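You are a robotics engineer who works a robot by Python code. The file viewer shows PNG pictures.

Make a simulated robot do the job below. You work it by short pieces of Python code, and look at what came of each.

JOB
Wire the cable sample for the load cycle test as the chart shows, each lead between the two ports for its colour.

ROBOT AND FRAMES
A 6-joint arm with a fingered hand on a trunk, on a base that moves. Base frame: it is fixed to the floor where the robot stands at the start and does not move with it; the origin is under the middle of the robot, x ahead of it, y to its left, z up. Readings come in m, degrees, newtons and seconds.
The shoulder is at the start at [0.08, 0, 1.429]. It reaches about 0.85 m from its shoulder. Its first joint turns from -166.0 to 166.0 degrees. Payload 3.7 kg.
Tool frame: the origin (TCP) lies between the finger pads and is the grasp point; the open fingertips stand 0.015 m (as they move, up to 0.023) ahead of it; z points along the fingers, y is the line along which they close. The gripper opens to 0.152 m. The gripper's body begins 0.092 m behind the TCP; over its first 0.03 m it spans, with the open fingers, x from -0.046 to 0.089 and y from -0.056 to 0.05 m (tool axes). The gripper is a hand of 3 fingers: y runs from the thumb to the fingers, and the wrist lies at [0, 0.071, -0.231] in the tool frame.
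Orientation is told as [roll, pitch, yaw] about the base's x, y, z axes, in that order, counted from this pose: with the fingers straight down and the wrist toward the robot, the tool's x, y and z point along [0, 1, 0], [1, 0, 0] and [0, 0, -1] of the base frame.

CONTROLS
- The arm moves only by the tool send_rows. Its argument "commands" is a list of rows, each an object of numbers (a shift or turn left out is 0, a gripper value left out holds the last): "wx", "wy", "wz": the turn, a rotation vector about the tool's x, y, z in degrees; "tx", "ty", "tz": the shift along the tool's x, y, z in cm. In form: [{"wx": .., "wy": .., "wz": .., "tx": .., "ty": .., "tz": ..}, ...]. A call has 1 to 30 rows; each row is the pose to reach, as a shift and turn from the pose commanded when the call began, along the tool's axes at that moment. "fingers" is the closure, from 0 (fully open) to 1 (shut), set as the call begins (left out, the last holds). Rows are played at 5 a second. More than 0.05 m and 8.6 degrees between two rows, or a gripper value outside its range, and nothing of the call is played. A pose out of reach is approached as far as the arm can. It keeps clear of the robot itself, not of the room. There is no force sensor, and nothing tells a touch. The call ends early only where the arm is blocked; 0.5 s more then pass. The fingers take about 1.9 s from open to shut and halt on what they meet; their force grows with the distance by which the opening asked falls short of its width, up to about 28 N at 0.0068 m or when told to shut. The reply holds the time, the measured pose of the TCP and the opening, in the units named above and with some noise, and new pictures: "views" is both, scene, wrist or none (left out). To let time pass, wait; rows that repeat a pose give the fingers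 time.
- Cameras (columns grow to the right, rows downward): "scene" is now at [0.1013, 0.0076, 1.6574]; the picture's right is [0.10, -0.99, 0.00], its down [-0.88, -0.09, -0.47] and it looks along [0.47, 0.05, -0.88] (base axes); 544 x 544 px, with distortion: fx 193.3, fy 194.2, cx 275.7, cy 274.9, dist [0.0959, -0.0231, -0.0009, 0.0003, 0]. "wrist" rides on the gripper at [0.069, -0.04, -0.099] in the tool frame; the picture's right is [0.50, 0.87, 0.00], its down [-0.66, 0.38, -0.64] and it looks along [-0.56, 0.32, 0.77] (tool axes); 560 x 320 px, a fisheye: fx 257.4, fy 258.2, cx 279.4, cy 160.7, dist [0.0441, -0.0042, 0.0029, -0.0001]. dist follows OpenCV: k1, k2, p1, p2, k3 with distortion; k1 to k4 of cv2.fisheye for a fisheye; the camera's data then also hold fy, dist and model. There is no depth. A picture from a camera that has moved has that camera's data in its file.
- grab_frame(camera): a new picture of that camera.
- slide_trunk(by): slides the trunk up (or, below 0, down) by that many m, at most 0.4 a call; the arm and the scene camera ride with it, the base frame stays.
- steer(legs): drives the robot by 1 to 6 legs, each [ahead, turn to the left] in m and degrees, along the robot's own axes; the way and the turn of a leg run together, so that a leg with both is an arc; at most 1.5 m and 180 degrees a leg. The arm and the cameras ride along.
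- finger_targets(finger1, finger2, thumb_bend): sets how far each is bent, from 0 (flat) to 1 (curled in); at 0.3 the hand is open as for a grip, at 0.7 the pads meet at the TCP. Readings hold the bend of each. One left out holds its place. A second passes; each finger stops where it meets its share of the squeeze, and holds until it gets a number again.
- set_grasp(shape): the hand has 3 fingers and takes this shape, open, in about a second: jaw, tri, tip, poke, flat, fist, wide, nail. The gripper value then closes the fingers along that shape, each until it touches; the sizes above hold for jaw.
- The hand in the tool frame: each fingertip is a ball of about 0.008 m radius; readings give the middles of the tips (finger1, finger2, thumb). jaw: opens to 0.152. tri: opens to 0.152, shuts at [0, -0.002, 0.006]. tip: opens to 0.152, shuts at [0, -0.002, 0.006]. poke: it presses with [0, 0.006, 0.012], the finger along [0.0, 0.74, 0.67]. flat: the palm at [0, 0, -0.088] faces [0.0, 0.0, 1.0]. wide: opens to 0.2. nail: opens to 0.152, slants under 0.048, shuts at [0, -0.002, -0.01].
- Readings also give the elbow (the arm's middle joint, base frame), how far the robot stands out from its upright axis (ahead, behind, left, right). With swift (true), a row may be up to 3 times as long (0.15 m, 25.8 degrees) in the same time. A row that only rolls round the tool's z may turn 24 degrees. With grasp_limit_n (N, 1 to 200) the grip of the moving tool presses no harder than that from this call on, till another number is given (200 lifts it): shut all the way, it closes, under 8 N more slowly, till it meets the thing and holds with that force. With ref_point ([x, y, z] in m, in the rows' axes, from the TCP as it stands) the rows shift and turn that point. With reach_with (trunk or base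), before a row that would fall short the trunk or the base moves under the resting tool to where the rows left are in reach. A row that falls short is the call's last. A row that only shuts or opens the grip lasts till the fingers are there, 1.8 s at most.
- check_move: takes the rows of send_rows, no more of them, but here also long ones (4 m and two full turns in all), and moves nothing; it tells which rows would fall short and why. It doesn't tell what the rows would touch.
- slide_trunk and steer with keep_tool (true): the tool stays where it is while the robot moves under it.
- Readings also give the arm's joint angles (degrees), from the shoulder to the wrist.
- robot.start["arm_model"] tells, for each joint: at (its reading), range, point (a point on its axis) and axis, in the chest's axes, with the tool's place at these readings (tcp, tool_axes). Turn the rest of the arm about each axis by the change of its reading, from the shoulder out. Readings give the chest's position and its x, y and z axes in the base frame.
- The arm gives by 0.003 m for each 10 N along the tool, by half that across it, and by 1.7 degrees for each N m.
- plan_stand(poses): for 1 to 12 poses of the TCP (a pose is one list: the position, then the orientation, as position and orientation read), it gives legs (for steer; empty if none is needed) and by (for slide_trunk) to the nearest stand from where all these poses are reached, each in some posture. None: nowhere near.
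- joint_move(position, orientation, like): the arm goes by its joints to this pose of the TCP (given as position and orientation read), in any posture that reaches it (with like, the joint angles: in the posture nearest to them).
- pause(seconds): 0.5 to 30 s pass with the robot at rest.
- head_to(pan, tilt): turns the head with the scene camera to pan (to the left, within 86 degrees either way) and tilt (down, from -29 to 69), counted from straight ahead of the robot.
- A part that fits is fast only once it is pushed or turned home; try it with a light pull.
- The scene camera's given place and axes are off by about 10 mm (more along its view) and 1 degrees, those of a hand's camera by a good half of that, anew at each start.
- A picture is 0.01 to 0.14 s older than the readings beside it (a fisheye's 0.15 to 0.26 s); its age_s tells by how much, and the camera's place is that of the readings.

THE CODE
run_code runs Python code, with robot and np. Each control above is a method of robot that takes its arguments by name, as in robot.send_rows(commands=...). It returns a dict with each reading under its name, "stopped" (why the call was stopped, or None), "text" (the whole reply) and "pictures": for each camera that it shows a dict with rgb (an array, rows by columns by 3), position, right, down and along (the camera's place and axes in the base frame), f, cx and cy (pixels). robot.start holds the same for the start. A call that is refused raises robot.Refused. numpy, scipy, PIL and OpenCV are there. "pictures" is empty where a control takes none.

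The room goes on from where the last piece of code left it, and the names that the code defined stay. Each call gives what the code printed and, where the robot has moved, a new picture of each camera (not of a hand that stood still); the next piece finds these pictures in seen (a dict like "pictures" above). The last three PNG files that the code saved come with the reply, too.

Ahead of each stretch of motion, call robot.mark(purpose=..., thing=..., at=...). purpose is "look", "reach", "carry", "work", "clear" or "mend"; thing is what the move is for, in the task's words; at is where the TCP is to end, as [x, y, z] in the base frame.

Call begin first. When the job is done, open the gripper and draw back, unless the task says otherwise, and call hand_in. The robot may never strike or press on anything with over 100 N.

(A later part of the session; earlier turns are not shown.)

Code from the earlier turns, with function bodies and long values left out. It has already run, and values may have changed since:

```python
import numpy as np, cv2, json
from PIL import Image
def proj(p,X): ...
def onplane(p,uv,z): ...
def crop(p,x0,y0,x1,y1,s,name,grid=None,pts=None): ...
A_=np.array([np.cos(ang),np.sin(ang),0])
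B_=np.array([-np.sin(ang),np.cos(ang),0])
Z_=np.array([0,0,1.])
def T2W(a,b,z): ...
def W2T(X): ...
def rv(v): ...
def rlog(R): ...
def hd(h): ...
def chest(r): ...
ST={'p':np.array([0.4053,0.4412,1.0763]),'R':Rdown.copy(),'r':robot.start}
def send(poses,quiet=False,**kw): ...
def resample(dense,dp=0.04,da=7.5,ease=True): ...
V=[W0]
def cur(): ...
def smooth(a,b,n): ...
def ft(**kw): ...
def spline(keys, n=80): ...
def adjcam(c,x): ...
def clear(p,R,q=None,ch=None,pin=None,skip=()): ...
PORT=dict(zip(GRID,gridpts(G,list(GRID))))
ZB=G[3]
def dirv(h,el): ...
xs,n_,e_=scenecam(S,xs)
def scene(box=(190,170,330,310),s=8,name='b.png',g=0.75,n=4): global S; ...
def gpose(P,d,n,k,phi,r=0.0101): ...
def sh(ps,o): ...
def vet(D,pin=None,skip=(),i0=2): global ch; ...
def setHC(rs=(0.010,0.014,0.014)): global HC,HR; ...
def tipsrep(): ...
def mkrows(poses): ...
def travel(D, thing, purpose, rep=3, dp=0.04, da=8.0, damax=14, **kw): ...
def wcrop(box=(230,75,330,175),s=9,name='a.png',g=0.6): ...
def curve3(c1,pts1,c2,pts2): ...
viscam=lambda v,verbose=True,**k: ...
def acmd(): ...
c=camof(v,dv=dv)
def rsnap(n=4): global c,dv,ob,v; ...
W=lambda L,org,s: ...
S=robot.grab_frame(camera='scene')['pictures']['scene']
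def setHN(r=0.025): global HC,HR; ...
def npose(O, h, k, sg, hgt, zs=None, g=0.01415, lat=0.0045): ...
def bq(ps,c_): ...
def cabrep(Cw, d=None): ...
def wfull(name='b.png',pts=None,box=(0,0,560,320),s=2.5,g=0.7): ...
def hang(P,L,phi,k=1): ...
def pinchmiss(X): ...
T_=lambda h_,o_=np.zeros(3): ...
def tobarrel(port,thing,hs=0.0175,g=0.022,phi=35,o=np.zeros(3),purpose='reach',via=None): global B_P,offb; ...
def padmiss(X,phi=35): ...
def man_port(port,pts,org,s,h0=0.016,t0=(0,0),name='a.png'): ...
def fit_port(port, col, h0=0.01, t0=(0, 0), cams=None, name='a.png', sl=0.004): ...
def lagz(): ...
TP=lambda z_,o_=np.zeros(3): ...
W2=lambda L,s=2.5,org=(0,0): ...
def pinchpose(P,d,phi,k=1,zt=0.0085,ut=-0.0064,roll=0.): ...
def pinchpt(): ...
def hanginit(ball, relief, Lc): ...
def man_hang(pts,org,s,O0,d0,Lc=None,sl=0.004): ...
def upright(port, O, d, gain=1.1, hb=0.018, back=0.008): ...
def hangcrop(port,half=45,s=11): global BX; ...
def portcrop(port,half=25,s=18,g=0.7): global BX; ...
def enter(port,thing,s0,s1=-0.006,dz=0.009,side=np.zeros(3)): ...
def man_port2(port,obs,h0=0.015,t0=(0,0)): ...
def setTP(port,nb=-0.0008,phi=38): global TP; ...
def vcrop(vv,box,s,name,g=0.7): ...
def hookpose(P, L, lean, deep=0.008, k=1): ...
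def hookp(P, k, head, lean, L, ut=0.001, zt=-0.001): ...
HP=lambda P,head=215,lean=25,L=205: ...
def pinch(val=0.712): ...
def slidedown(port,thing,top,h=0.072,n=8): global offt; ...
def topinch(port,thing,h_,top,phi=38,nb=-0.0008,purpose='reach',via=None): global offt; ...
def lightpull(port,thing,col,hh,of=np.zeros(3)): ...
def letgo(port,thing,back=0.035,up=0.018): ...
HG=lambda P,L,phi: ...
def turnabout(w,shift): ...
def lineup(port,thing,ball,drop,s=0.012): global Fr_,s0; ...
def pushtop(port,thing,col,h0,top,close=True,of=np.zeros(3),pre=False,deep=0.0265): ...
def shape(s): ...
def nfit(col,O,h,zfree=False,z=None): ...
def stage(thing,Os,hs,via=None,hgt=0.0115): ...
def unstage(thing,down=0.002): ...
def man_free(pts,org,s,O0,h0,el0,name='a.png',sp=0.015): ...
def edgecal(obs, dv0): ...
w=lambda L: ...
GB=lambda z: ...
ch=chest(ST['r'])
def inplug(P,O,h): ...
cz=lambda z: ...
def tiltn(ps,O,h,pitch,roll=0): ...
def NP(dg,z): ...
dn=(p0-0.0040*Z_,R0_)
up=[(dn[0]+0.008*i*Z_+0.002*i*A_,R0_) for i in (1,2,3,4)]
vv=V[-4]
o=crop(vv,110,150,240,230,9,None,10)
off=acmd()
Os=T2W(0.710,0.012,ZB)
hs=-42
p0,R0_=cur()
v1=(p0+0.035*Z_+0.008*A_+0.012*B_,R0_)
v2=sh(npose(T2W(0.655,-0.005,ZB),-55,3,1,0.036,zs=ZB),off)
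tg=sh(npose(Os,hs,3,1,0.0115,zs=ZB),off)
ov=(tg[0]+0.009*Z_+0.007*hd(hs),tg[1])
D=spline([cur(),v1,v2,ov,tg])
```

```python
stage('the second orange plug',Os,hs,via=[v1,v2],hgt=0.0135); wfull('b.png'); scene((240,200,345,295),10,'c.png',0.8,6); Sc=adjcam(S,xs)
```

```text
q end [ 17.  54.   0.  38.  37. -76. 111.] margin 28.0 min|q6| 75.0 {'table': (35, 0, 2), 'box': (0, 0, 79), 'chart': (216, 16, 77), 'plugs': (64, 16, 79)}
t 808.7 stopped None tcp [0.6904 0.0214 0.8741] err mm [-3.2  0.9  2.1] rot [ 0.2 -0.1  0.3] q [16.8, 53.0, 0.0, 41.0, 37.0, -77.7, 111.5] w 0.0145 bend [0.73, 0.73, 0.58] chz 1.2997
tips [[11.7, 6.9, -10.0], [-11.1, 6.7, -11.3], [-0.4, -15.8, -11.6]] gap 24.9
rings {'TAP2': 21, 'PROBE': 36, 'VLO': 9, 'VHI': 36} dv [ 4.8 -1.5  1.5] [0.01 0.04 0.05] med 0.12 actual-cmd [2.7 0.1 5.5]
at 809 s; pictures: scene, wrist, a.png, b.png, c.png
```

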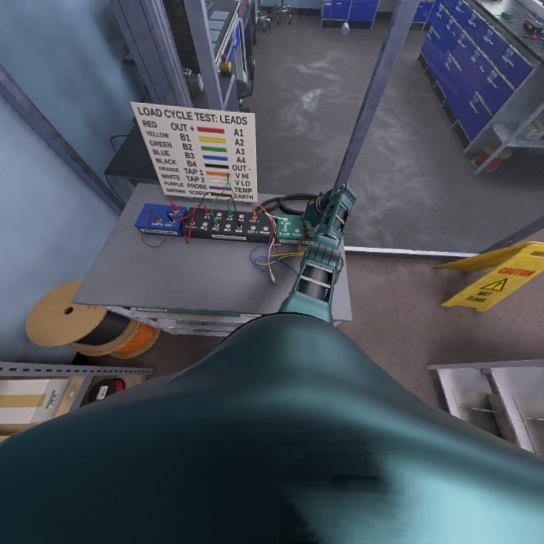

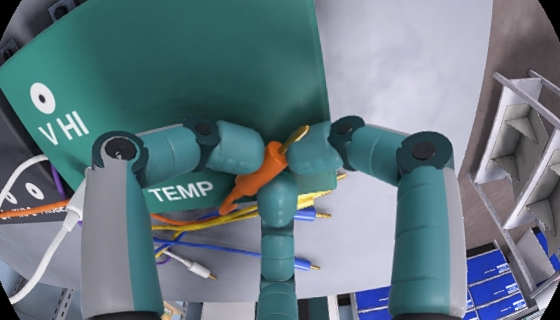

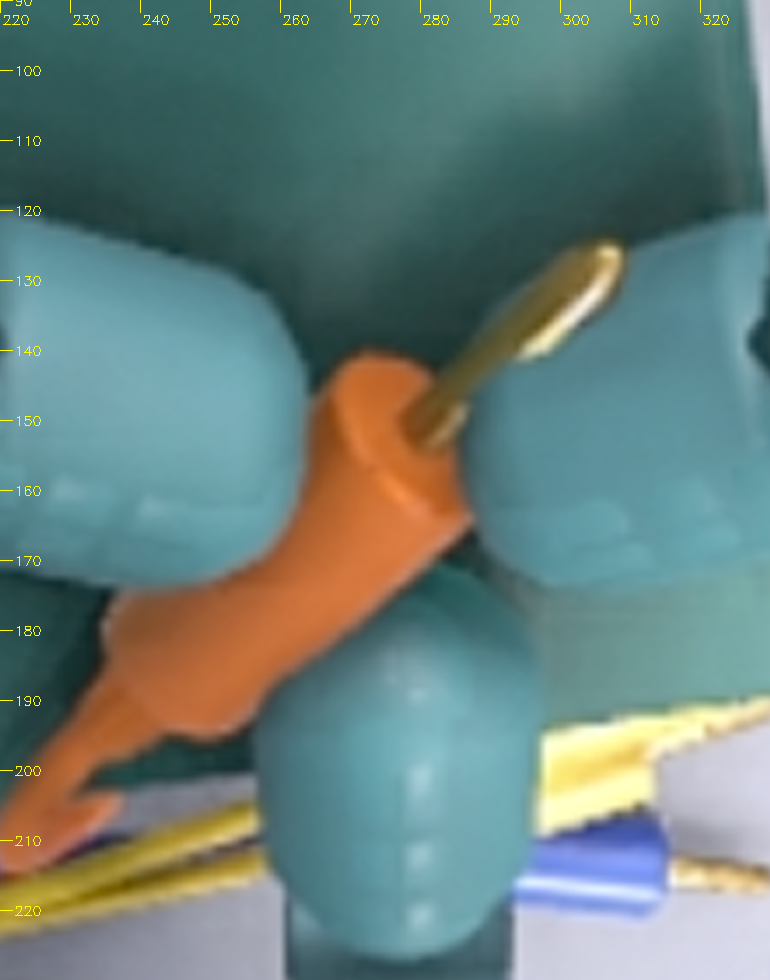

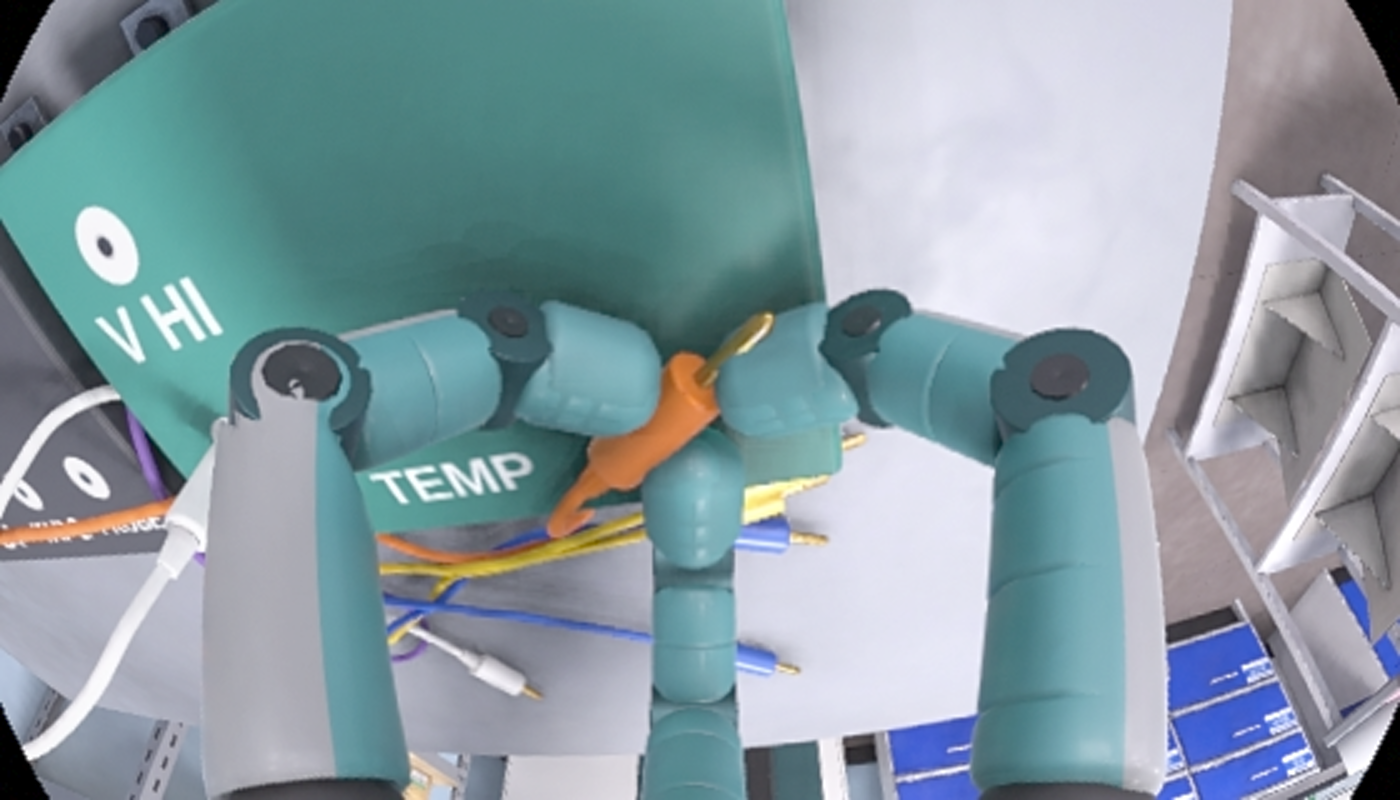

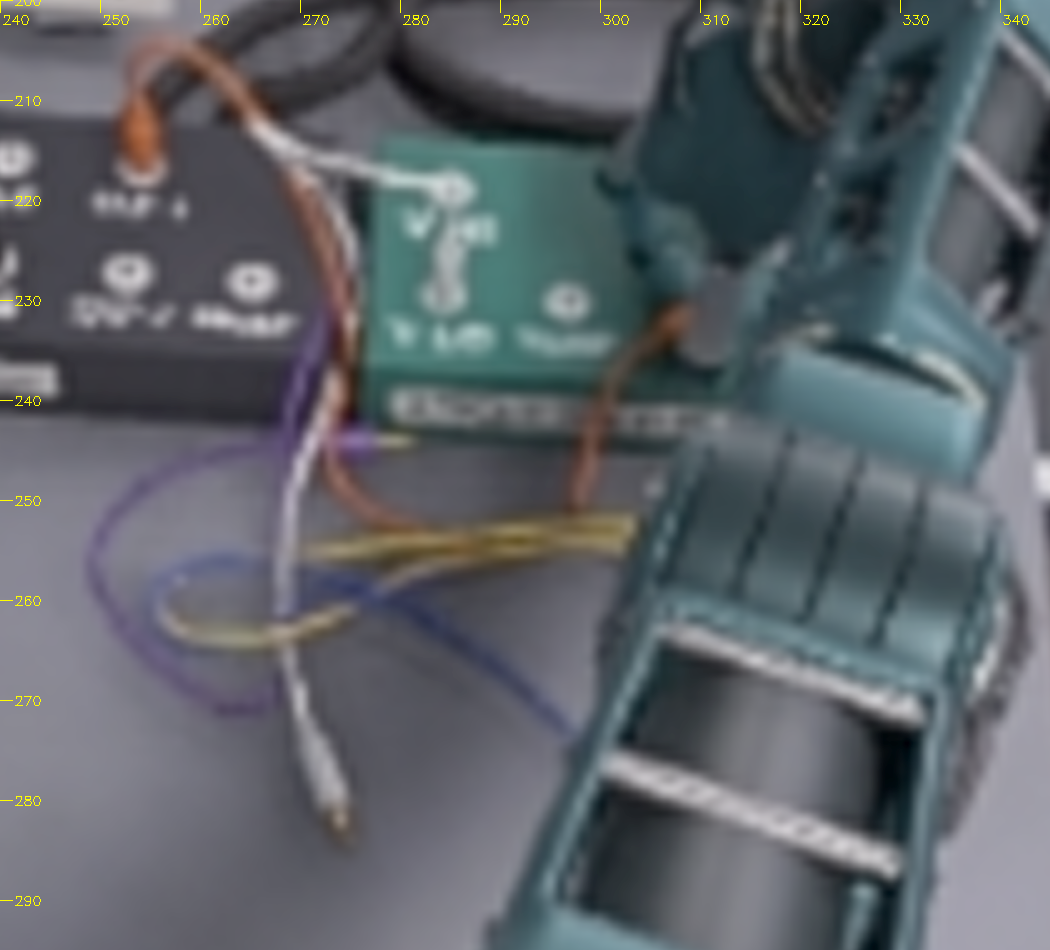

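```python
p0,R0_=cur(); tg=(p0+0.011*A_-0.002*B_,R0_); print(bq(tg,ch),robot.check_move(commands=mkrows([tg,(tg[0]+0.05*Z_-0.012*A_,R0_)]))['text'].split('\n')[0])
robot.mark(purpose='carry',thing='the second orange plug onto the green box',at=tg[0].tolist()); send(smooth(cur(),tg,3))
unstage('the second orange plug',down=0.003)
```

```text
(23, [25, -70, 106]) every row is in reach
t 809.8 stopped None tcp [0.7012 0.0188 0.8725] err mm [-3.4  0.3  0.5] rot [ 0.2 -0.1  0.3] q [16.8, 58.5, 0.0, 28.8, 38.1, -72.5, 107.3] w 0.0145 bend [0.73, 0.73, 0.58] chz 1.2997
t 814.5 stopped None tcp [0.6903 0.0181 0.9196] err mm [-2.3 -0.4  0.6] rot [ 0.1 -0.1  0.2] q [17.1, 53.3, 0.0, 50.1, 36.2, -85.4, 117.0] w 0.0294 bend [0.68, 0.68, 0.54] chz 1.2995
rings {'B4': 17, 'TAP2': 14, 'PROBE': 27, 'VLO': 9, 'TAP1': 10, 'VHI': 36} dv [ 5.6 -1.3  2. ] [-0.   -0.07  0.14] med 0.1 actual-cmd [ 3.2 -1.   3.5]
at 815 s; pictures: scene, wrist, a.png
```

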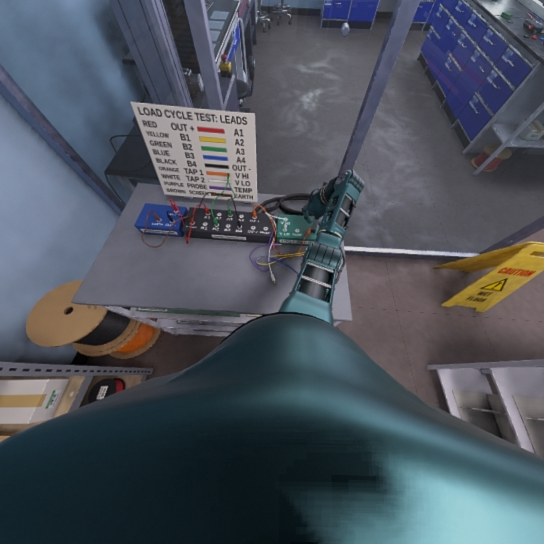

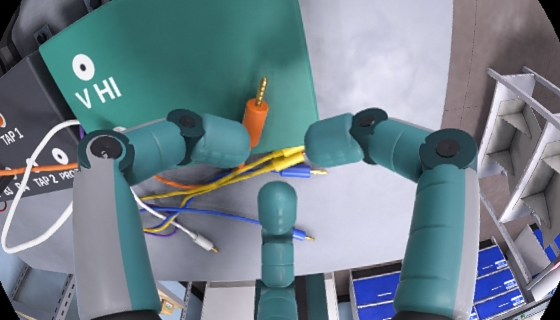

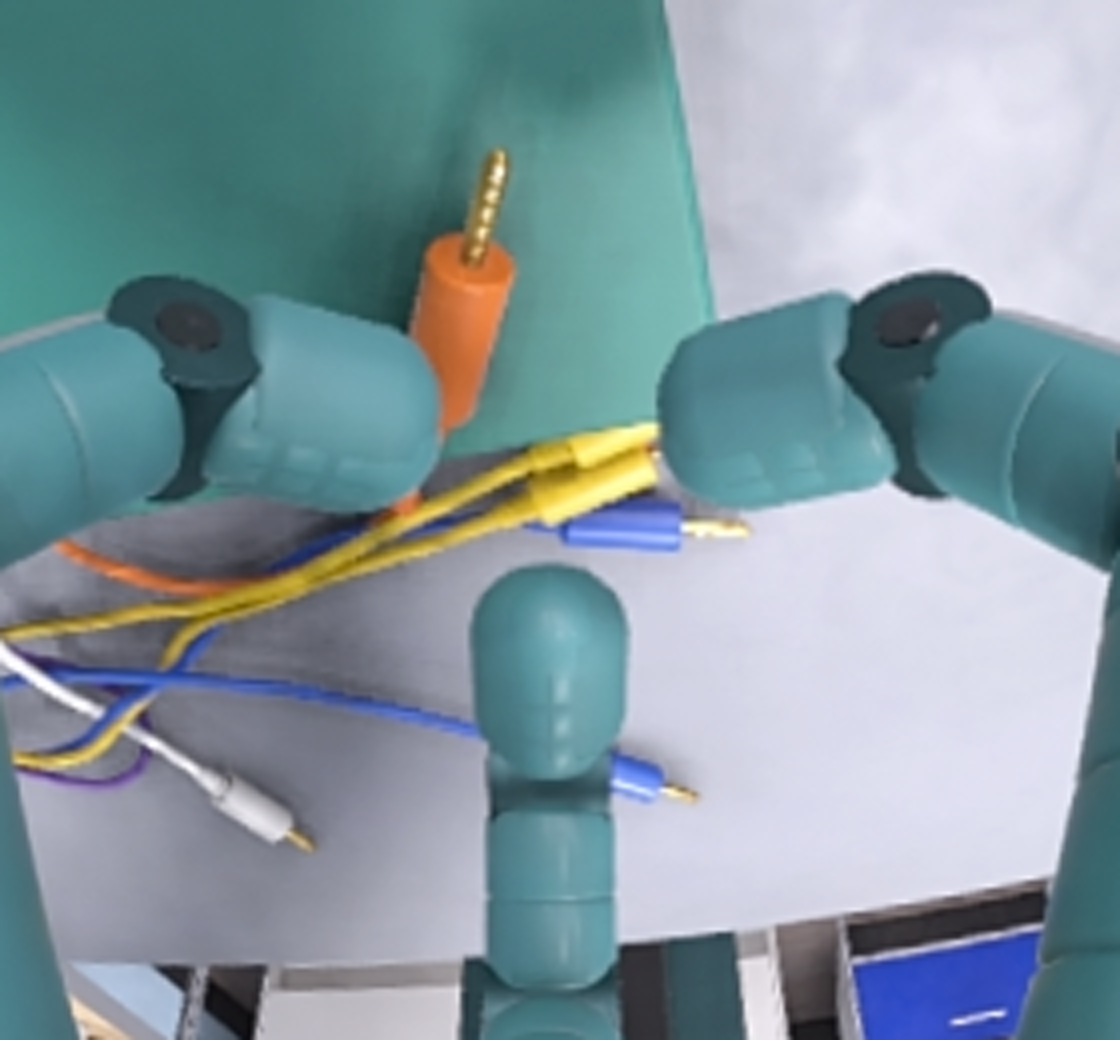

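```python
P_=onplane(c,np.array(W2([(470,262),(497,152),(440,420)],4,(140,40))),ZB+0.006); print(W2T(P_).round(4))
O2=P_[0]; h2=np.degrees(np.arctan2(*(W2T(P_[1]-P_[2])[[1,0]]))); O2,h2=nfit('orange',O2,h2); cA=c
scene((262,215,325,275),16,'b.png',0.8,8); Sc=adjcam(S,xs)
```

```text
[[0.7048 0.0285 0.879 ]
 [0.7213 0.0204 0.879 ]
 [0.677  0.0408 0.879 ]]
[0.7048 0.0285 0.879 ] -24.7 0 nan
tip centres (g,side,height) [[-12.1, -31.3, 59.6], [25.9, -18.3, 58.3], [-2.5, 7.8, 59.2]] tool tilt [0.1 0.2]
at 815 s; pictures: a.png, b.png
```

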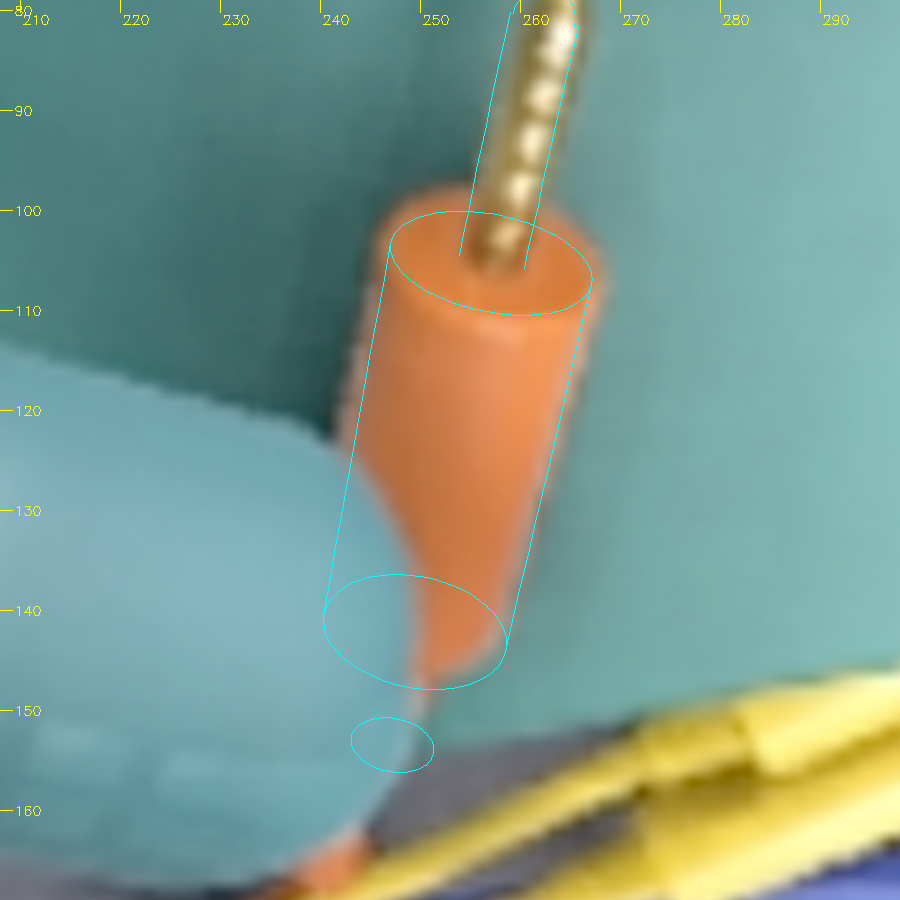

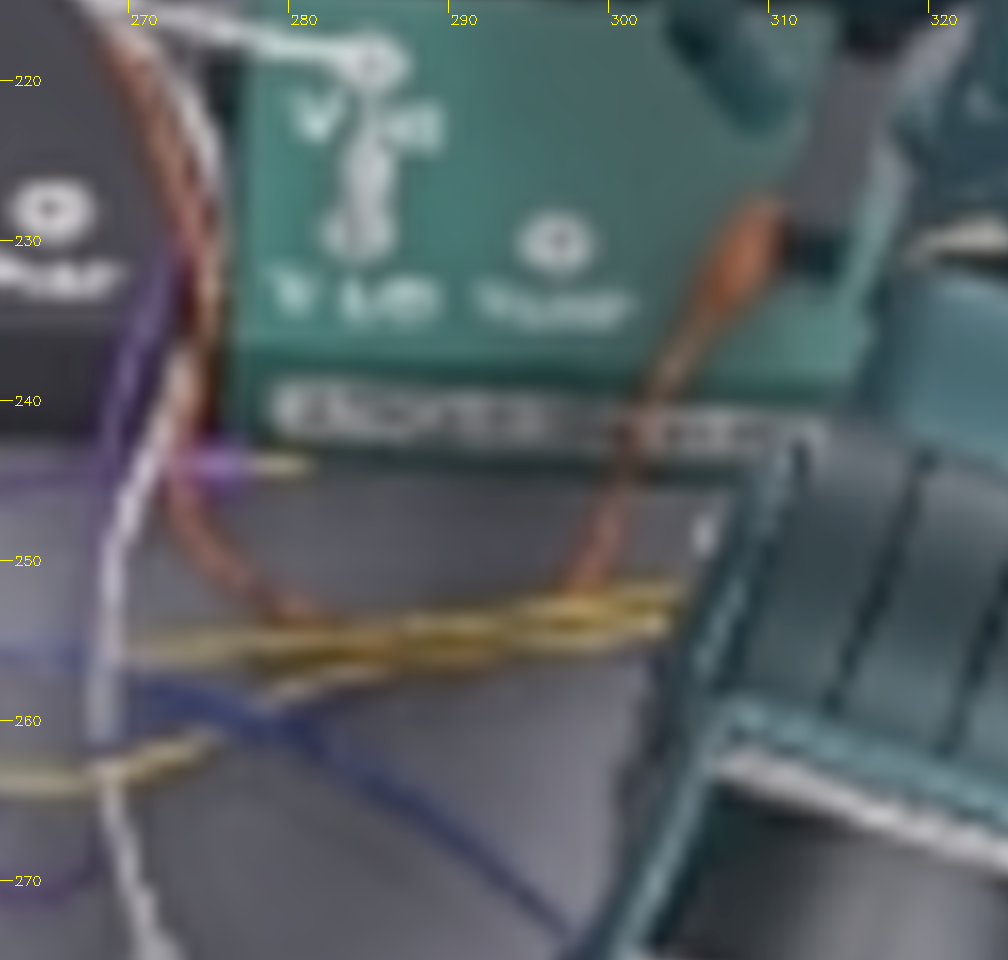

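```python
ch=chest(ST['r']); setHC((0.018,0.018,0.018)); Pg=T2W(0.640,0.054,0.858)
for ph,el in ((70,25),(78,30),(83,30)):
    ps=pinchpose(Pg,dirv(-18,el),ph,zt=0.0088); print(ph,el,bq(ps,ch),clear(*ps),W2T(ps[1][:,2]).round(2))
for L_ in (195,210,225,240,255):
    a_=hang(PORT['VHI']+0.11*Z_,L_,55); b_=gpose(PORT['VHI']+0.036*Z_,-Z_,hd(L_),1,38,0.0105); print(L_,bq(a_,ch),bq(b_,ch),clear(*b_))
```

```text
70 25 (26, [96, -89, 57]) {'table': (26, 6), 'box': (-6, 0), 'chart': (223, 19), 'plugs': (69, 14)} [ 0.67 -0.22 -0.71]
78 30 (23, [95, -92, 59]) {'table': (26, 6), 'box': (-7, 0), 'chart': (219, 19), 'plugs': (68, 14)} [ 0.64 -0.21 -0.74]
83 30 (19, [91, -96, 61]) {'table': (26, 6), 'box': (-9, 0), 'chart': (213, 19), 'plugs': (67, 19)} [ 0.57 -0.19 -0.8 ]
195 (56, [91, -42, -106]) (59, [79, -49, -113]) {'table': (64, 0), 'box': (11, 0), 'chart': (114, 8), 'plugs': (-2, 3)}
210 (35, [89, -35, -137]) (33, [78, -42, -139]) {'table': (64, 0), 'box': (11, 0), 'chart': (121, 8), 'plugs': (14, 3)}
225 (16, [79, 39, 10]) (7, [70, 42, 11]) {'table': (64, 0), 'box': (11, 0), 'chart': (129, 8), 'plugs': (25, 2)}
240 (8, [63, -48, 164]) (9, [55, -47, 163]) {'table': (64, 0), 'box': (11, 0), 'chart': (134, 6), 'plugs': (25, 8)}
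255 (23, [25, -59, 135]) None {'table': (64, 0), 'box': (11, 0), 'chart': (132, 12), 'plugs': (20, 8)}
at 815 s; pictures: none, as the robot has not moved
```

```python
shape('jaw'); K_=1
off=acmd(); pg=sh(pinchpose(Pg,dirv(-18,27),67,zt=0.0088),off); hv=(pg[0]-0.028*pg[1][:,2]+0.012*Z_,pg[1])
mid=(0.5*(cur()[0]+hv[0])+0.028*Z_,rv(0.4*rlog(hv[1]@cur()[1].T))@cur()[1]); D=spline([cur(),mid,hv]); setHC((0.05,0.05,0.05)); vet(D[:45]); setHC((0.018,0.018,0.018)); m_,c_=vet(D)
if m_>5:
    travel(D,'cable of the second orange plug','reach',rep=3,dp=0.02,da=6,fingers=0.865); rsnap(4); wfull('b.png',[Pg]); scene((262,215,325,275),16,'a.png',0.8,8)
```

```text
t 815.4 stopped None tcp [0.6904 0.0181 0.9197] err mm [-2.1 -0.4  0.7] rot [ 0.2 -0.3  0.3] q [17.1, 53.3, 0.0, 50.0, 36.3, -85.4, 116.9] w 0.1443 bend [0.31, 0.31, 0.33] chz 1.2995
q end [ 13.  31.   0.  94.  32. -99.  97.] margin 16.4 min|q6| 84.0 {'table': (80, 6, 44), 'box': (29, 12, 2), 'chart': (198, 15, 8), 'plugs': (31, 14, 34)}
q end [ 13.  11.   0. 108.  32. -90.  57.] margin 16.4 min|q6| 84.0 {'table': (52, 6, 79), 'box': (21, 12, 73), 'chart': (207, 19, 40), 'plugs': (61, 14, 33)}
t 819.1 stopped None tcp [0.611  0.0618 0.8954] err mm [-2.9 -0.6  0.3] rot [ 0.2 -0.4  0.3] q [13.8, 11.0, 0.0, 108.7, 32.5, -90.1, 56.8] w 0.0213 bend [0.65, 0.65, 0.64] chz 1.2995
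rings {'TEMP': 27} dv [1.3 1.5 0.5] [-0.   -0.01  0.01] med 0.08 actual-cmd [-1.4 -0.6  3.2]
at 819 s; pictures: scene, wrist, b.png, a.png
```

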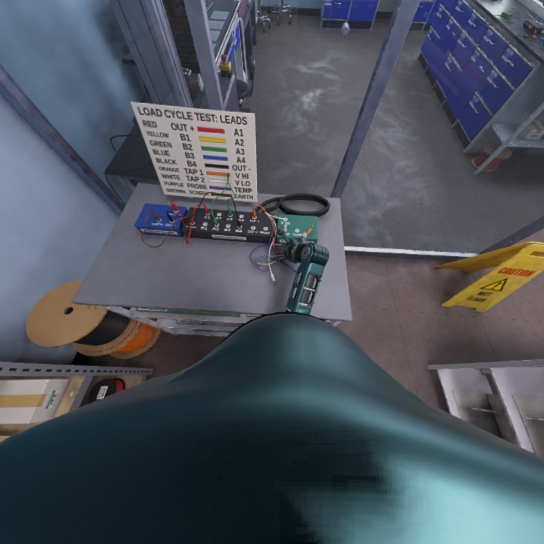

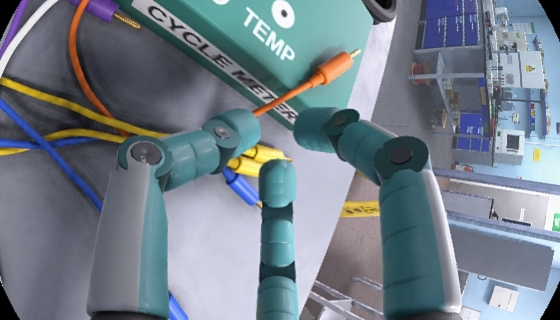

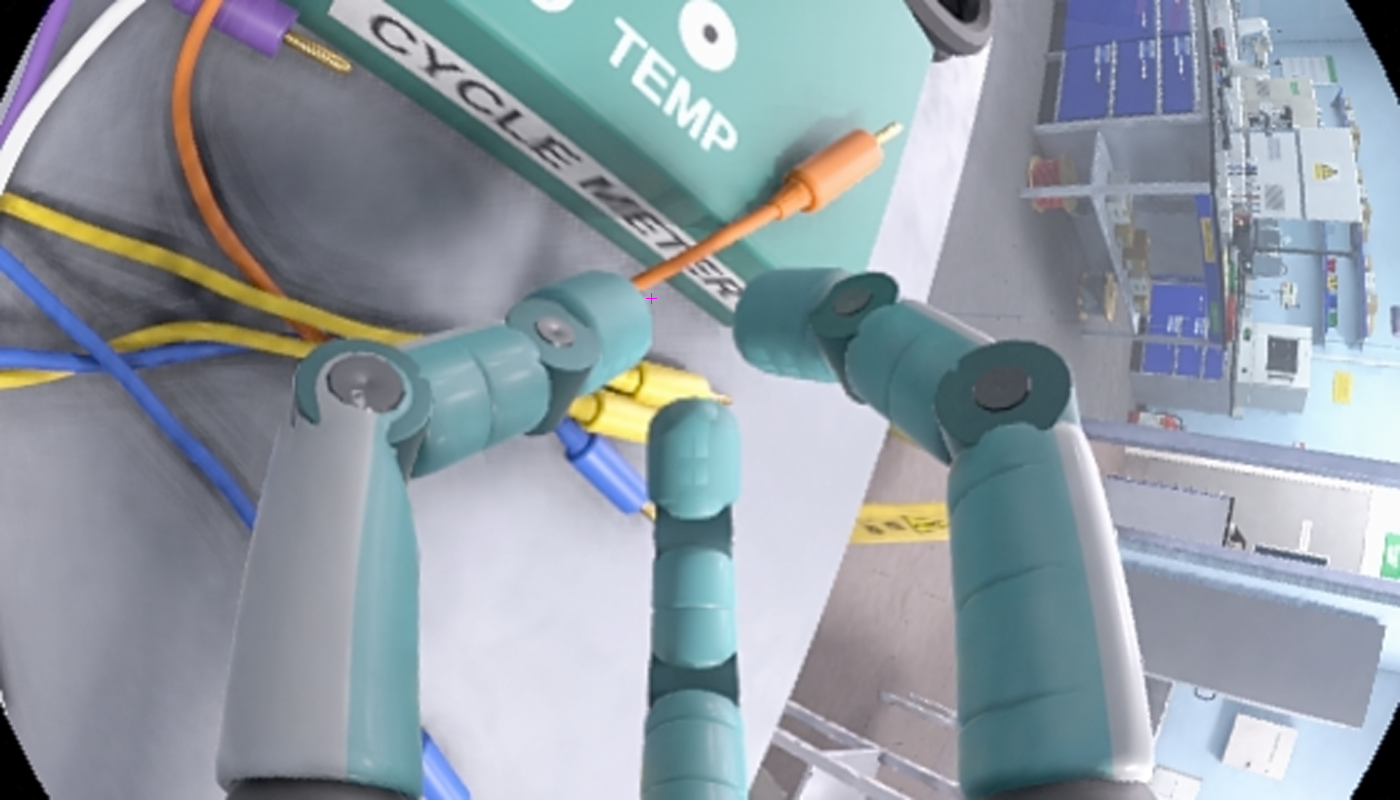

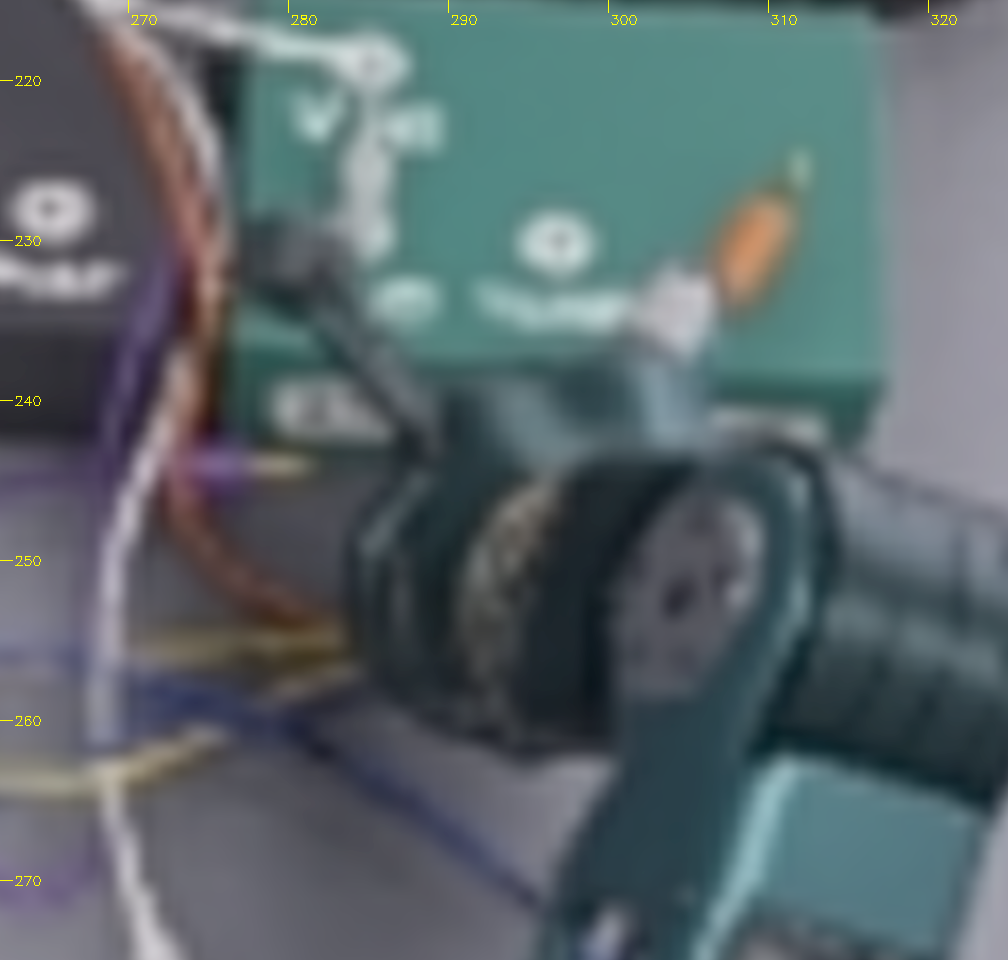

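```python
dpx=proj(Sc,PORT['TEMP'])[0]-np.array(W([(556,244)],(262,215),16))[0]; print(dpx)
ps_=np.array(W([(760,220),(735,262),(700,308),(665,360),(635,430),(612,510),(595,570),(575,595)],(262,215),16))+dpx
pw=W2([(868,148),(805,188),(780,209),(745,227),(700,251),(660,273),(636,286)])
C3=curve3(c,pw,Sc,ps_); print(C3.round(4)); print(np.cumsum(np.r_[0,np.linalg.norm(np.diff(C3[:,:3],axis=0),axis=1)]).round(4))
C4=curve3(c,pw[:2],cA,W2([(497,152),(470,262),(440,420),(425,480),(400,512)],4,(140,40))); print(C4.round(4))
```

```text
[ 0.1263 -0.232 ]
[[0.7048 0.0296 0.8882 0.5063]
 [0.6822 0.0405 0.8817 0.0893]
 [0.6708 0.0463 0.8823 0.0925]
 [0.6614 0.0521 0.8795 0.0218]
 [0.6517 0.0567 0.8729 0.0989]
 [0.6441 0.0593 0.8649 0.0197]
 [0.6402 0.0598 0.8581 0.1004]]
[0.     0.0259 0.0388 0.0502 0.0628 0.0741 0.0819]
[[0.706  0.0284 0.8871 0.4696]
 [0.6853 0.0371 0.8781 0.0597]]
at 819 s; pictures: none, as the robot has not moved
```

```python
Cw=np.array([T2W(*x[:3]) for x in C3]); rr_=Cw-c['position']; Cw=Cw+0.0015*rr_/np.linalg.norm(rr_,axis=1)[:,None]; print(W2T(Cw).round(4))
Pg=0.3*Cw[4]+0.7*Cw[5]; dg=dirv(-19,42); off=acmd()
pg=sh(pinchpose(Pg,dg,71,zt=0.0084),off); print(W2T(Pg),bq(pg,ch),clear(pg[0]+off,pg[1]))
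ov=(pg[0]-0.016*pg[1][:,2]+0.006*Z_,pg[1]); D=spline([cur(),ov,pg]); m_,c_=vet(D)
if m_>5:
    robot.mark(purpose='reach',thing='cable of the second orange plug',at=pg[0].tolist()); send(resample(D,dp=0.008,da=3)+[pg]*2); rsnap(4); cabrep(Cw); wfull('b.png',Cw); wcrop((230,100,340,200),9,'a.png',0.7)
```

```text
[[0.7057 0.0287 0.8873]
 [0.683  0.0396 0.8808]
 [0.6715 0.0455 0.8814]
 [0.6621 0.0513 0.8784]
 [0.6523 0.0559 0.8718]
 [0.6446 0.0586 0.8637]
 [0.6407 0.0591 0.8569]]
[0.6469 0.0578 0.8661] (45, [99, -70, 47]) {'table': (32, 8), 'box': (-9, 12), 'chart': (233, 19), 'plugs': (59, 14)}
q end [ 11.   9.   0.  99.  31. -70.  47.] margin 25.2 min|q6| 70.0 {'table': (29, 8, 79), 'box': (-9, 12, 71), 'chart': (231, 19, 79), 'plugs': (59, 14, 73)}
t 821.4 stopped None tcp [0.6397 0.0606 0.8739] err mm [-4.6  0.9  1.3] rot [ 0.  -0.   0.4] q [11.8, 8.2, 0.0, 100.2, 32.0, -70.3, 46.8] w 0.0198 bend [0.65, 0.65, 0.65] chz 1.2997
rings {'TEMP': 36} dv [1.5 0.8 1.3] [-0.   -0.02  0.  ] med 0.09 actual-cmd [-3.2  1.3  3.3]
cable from pair middle: side 1.3 above -3.9 | tip heights over table [68.9 45.4 45.7] dist [np.float64(13.9), np.float64(15.2), np.float64(17.6)]
at 821 s; pictures: scene, wrist, b.png, a.png
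```

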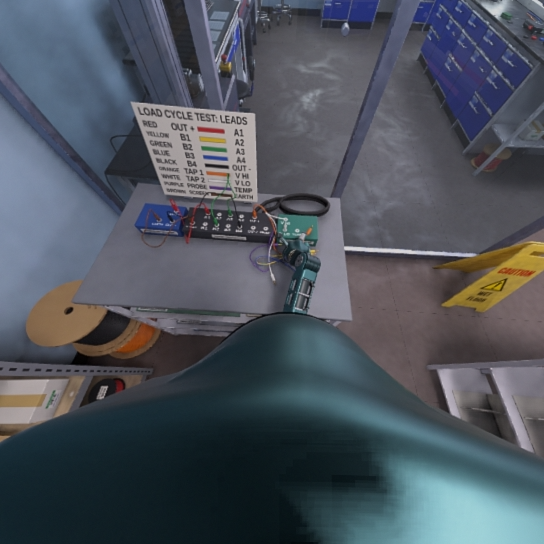

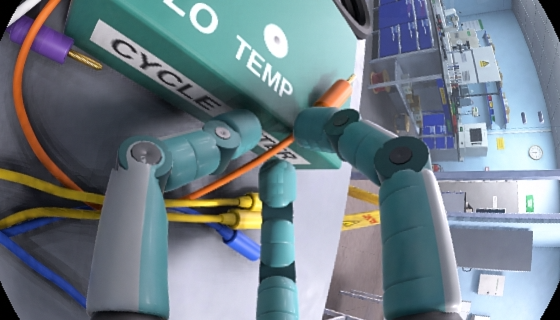

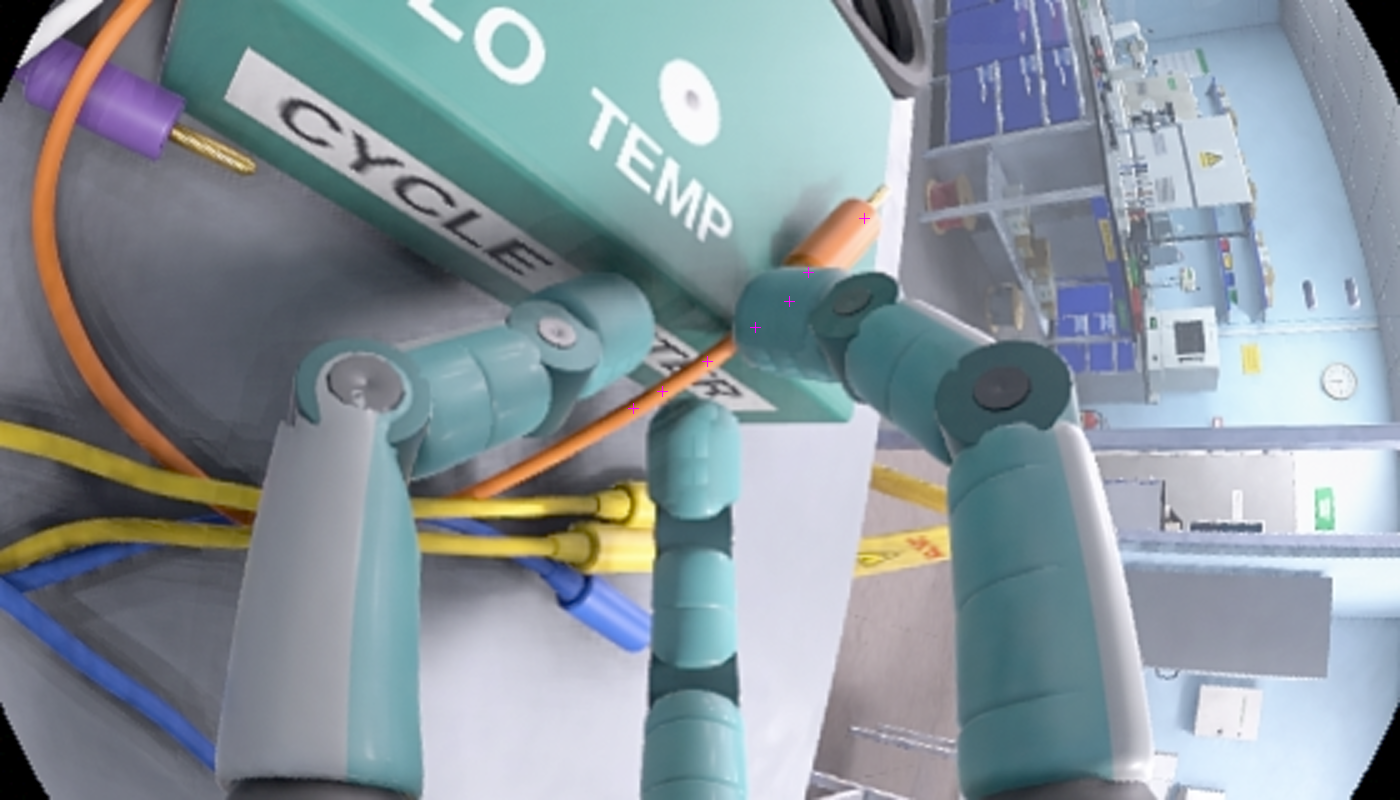

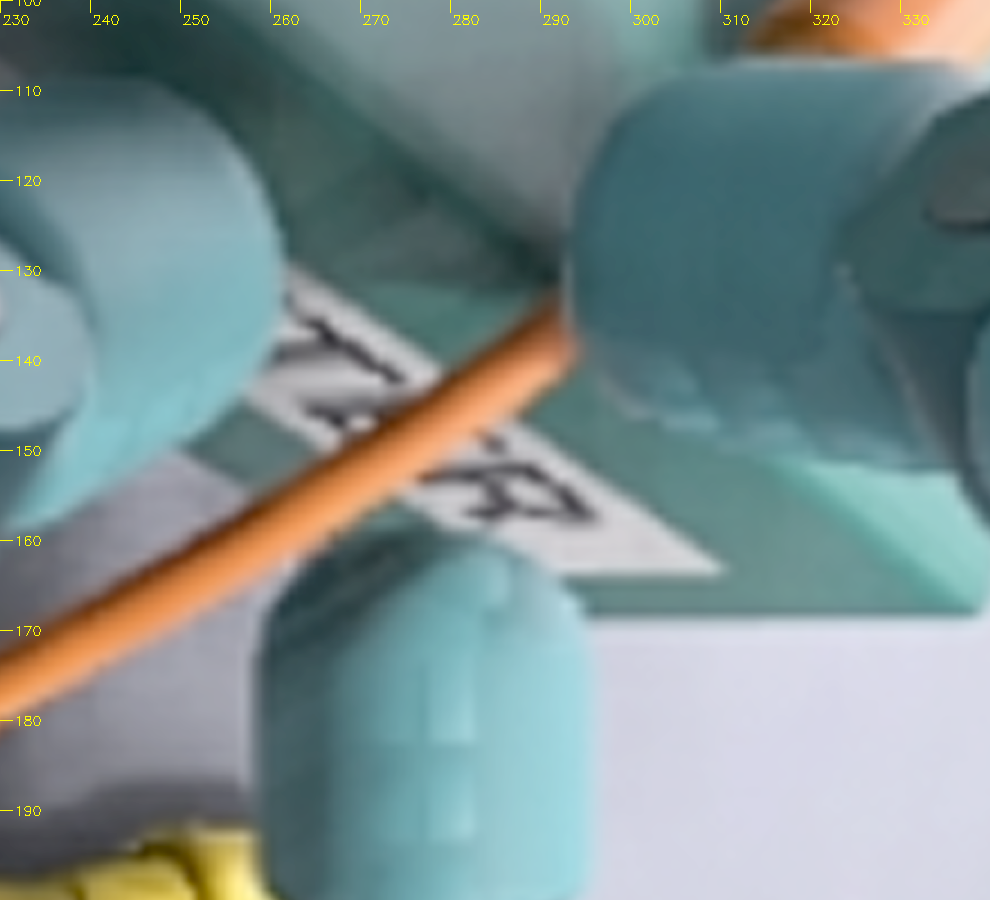

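```python
cH=viscam(V[-2])[0]
pn=W([(565,325),(480,378),(400,425),(300,483),(200,540),(100,597),(10,685-40)],(230,100),9)
pn=W([(565,322),(470,385),(380,440),(290,512-8),(200,570-5),(100,632-5),(0,690)],(230,100),9)
C5=curve3(cH,W2([(722,239),(700,251),(680,262),(660,273),(640,284)]),c,pn); print(C5.round(4))
Cw=np.array([T2W(*x[:3]) for x in C5]); cabrep(Cw); wfull('a.png',Cw,box=(220,100,340,200),s=9)
im=Image.open('a.png').convert('RGB'); a_=np.array(im)
for u in pn: cv2.circle(a_,tuple(int(z) for z in (np.array(u)-(220,100)+0.5)*9),4,(0,255,0),1)
Image.fromarray(a_).save('a.png')
```

```text
rings {'TEMP': 27} dv [1.3 1.5 0.5] [-0.   -0.01  0.01] med 0.08 actual-cmd [-1.4 -0.6  3.2]
[[0.6586 0.0518 0.8725 0.0358]
 [0.654  0.0536 0.8686 0.1961]
 [0.6505 0.0544 0.8636 0.2661]
 [0.6461 0.0563 0.8603 0.177 ]
 [0.6423 0.0574 0.8556 0.1986]]
cable from pair middle: side 2.8 above -7.7 | tip heights over table [68.9 45.4 45.7] dist [np.float64(17.6), np.float64(15.2), np.float64(20.3)]
at 821 s; pictures: a.png
```

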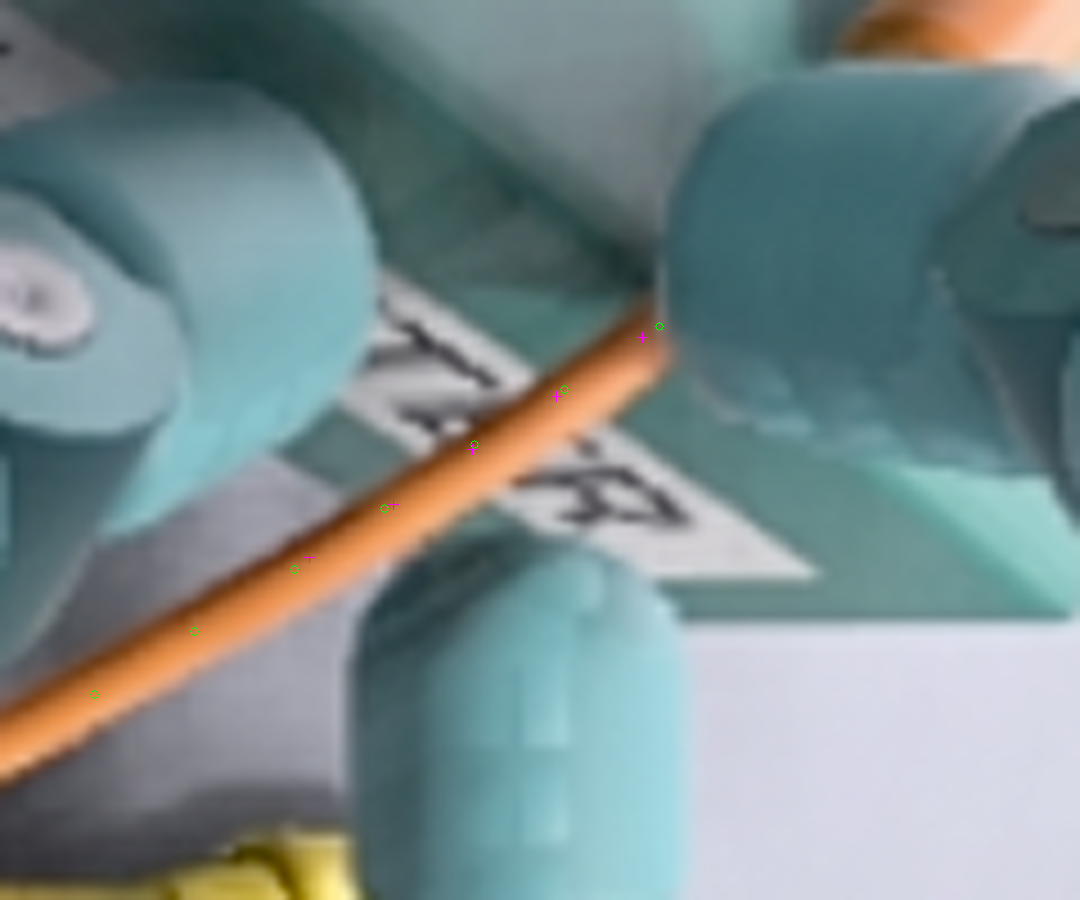

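```python
sv,ab,n_=cabrep(Cw); t_=dirv(-19,46)
sft=sv*0.9+(ab+0.0018)*n_-0.005*t_; tg=(cur()[0]+sft,cur()[1]); print(W2T(sft))
robot.mark(purpose='reach',thing='cable of the second orange plug',at=tg[0].tolist()); send(smooth(cur(),tg,3)+[tg]); ft(finger2=0.682,thumb_bend=0.68); rsnap(4); cabrep(Cw); wcrop((230,100,340,200),9,'a.png',0.7)
```

```text
cable from pair middle: side 2.8 above -7.7 | tip heights over table [68.9 45.4 45.7] dist [np.float64(17.6), np.float64(15.2), np.float64(20.3)]
[-0.0004 -0.0026 -0.0079]
t 822.6 stopped None tcp [0.6393 0.0577 0.8691] err mm [-4.6  0.5  4.4] rot [-0.1 -0.6  0.4] q [12.3, 8.0, 0.0, 99.1, 32.6, -68.9, 45.3] w 0.0217 bend [0.64, 0.65, 0.64] chz 1.3001
t 823.9 stopped None tcp [0.6397 0.0578 0.8694] err mm [-4.2  0.6  4.7] rot [-0.2 -0.6  0.3] q [12.3, 8.0, 0.0, 99.1, 32.6, -68.8, 45.3] w 0.0131 bend [0.64, 0.68, 0.68] chz 1.3001
tips r,z [(0.019, 0.0062), (0.0125, 0.0062), (0.0121, 0.0064)]
rings {'TEMP': 36} dv [-0.2  0.  -0.3] [ 0.   -0.01  0.  ] med 0.14 actual-cmd [-2.8  1.2  6.8]
cable from pair middle: side 0.2 above -3.8 | tip heights over table [65.4 42.9 43.3] dist [np.float64(13.4), np.float64(11.1), np.float64(11.4)]
at 824 s; pictures: scene, wrist, a.png
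```

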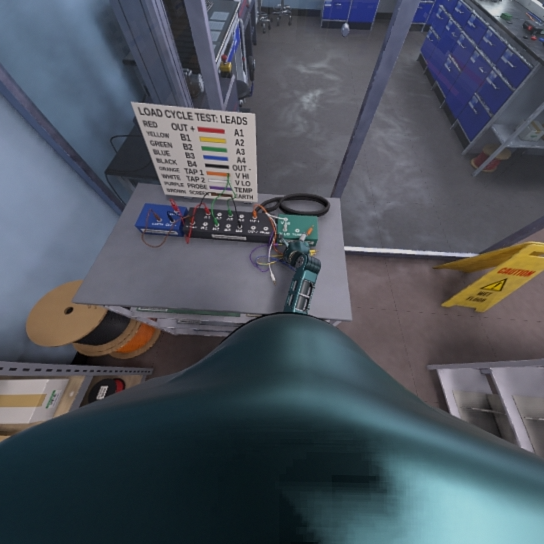

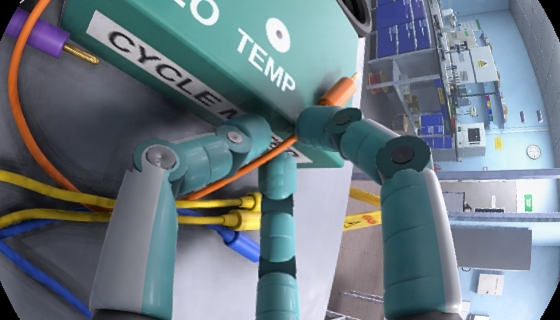

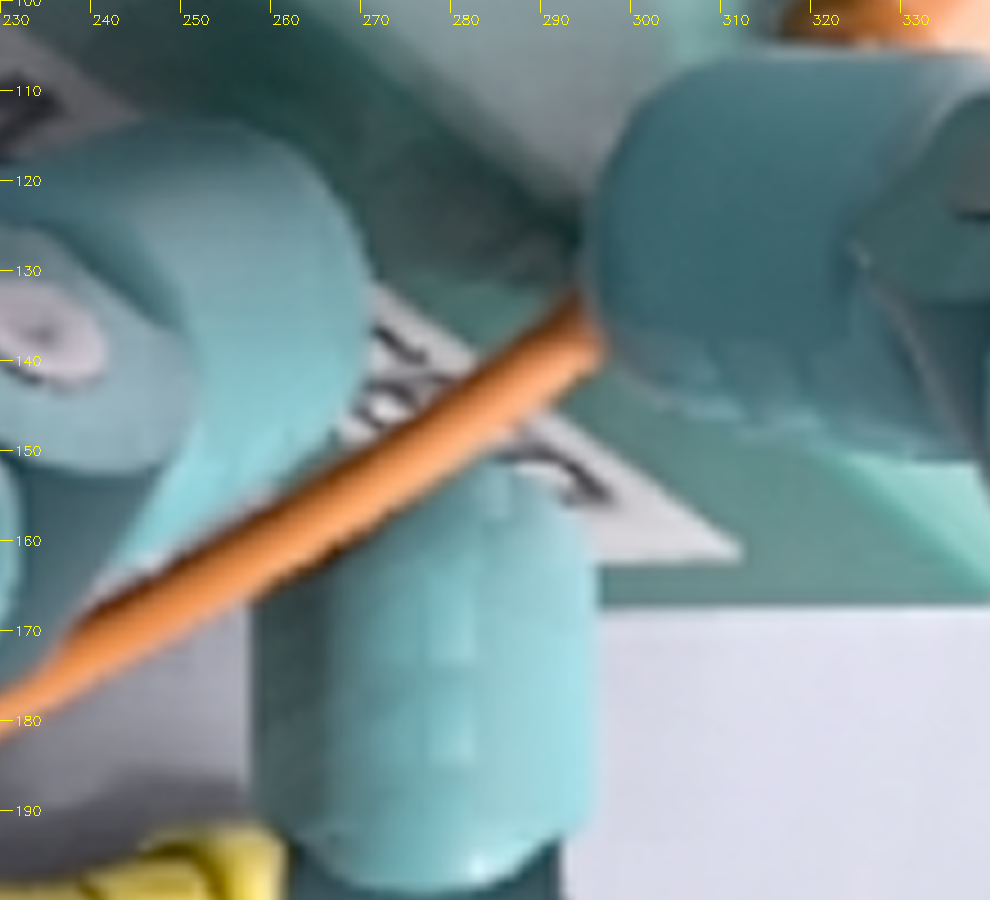

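```python
robot.mark(purpose='reach',thing='cable of the second orange plug',at=cur()[0].tolist()); g_=pinch()
if g_>0.0156:
    p0,R0_=cur(); tg=(p0+0.028*Z_+0.004*A_,R0_); robot.mark(purpose='carry',thing='the second orange plug',at=tg[0].tolist()); send(smooth(cur(),tg,4)+[tg]); tipsrep()
rsnap(4); wcrop((230,80,370,200),8,'a.png',0.7); wfull('b.png')
```

```text
t 825.0 stopped None tcp [0.6392 0.0566 0.8702] err mm [-4.7 -0.5  5.5] rot [-0.  -0.6  0.3] q [12.3, 8.0, 0.0, 99.0, 32.5, -68.8, 45.3] w 0.0098 bend [0.63, 0.69, 0.71] chz 1.3001
tips r,z [(0.02, 0.007), (0.0091, 0.0064), (0.0075, 0.005)]
tips [[17.9, 8.9, 7.0], [-7.7, 4.8, 6.4], [-0.4, -7.5, 5.0]] gap 14.4
rings {'TEMP': 36} dv [-0.1  0.7 -0.4] [ 0.01 -0.01  0.  ] med 0.14 actual-cmd [-2.9  0.8  5.9]
at 825 s; pictures: scene, wrist, a.png, b.png
```

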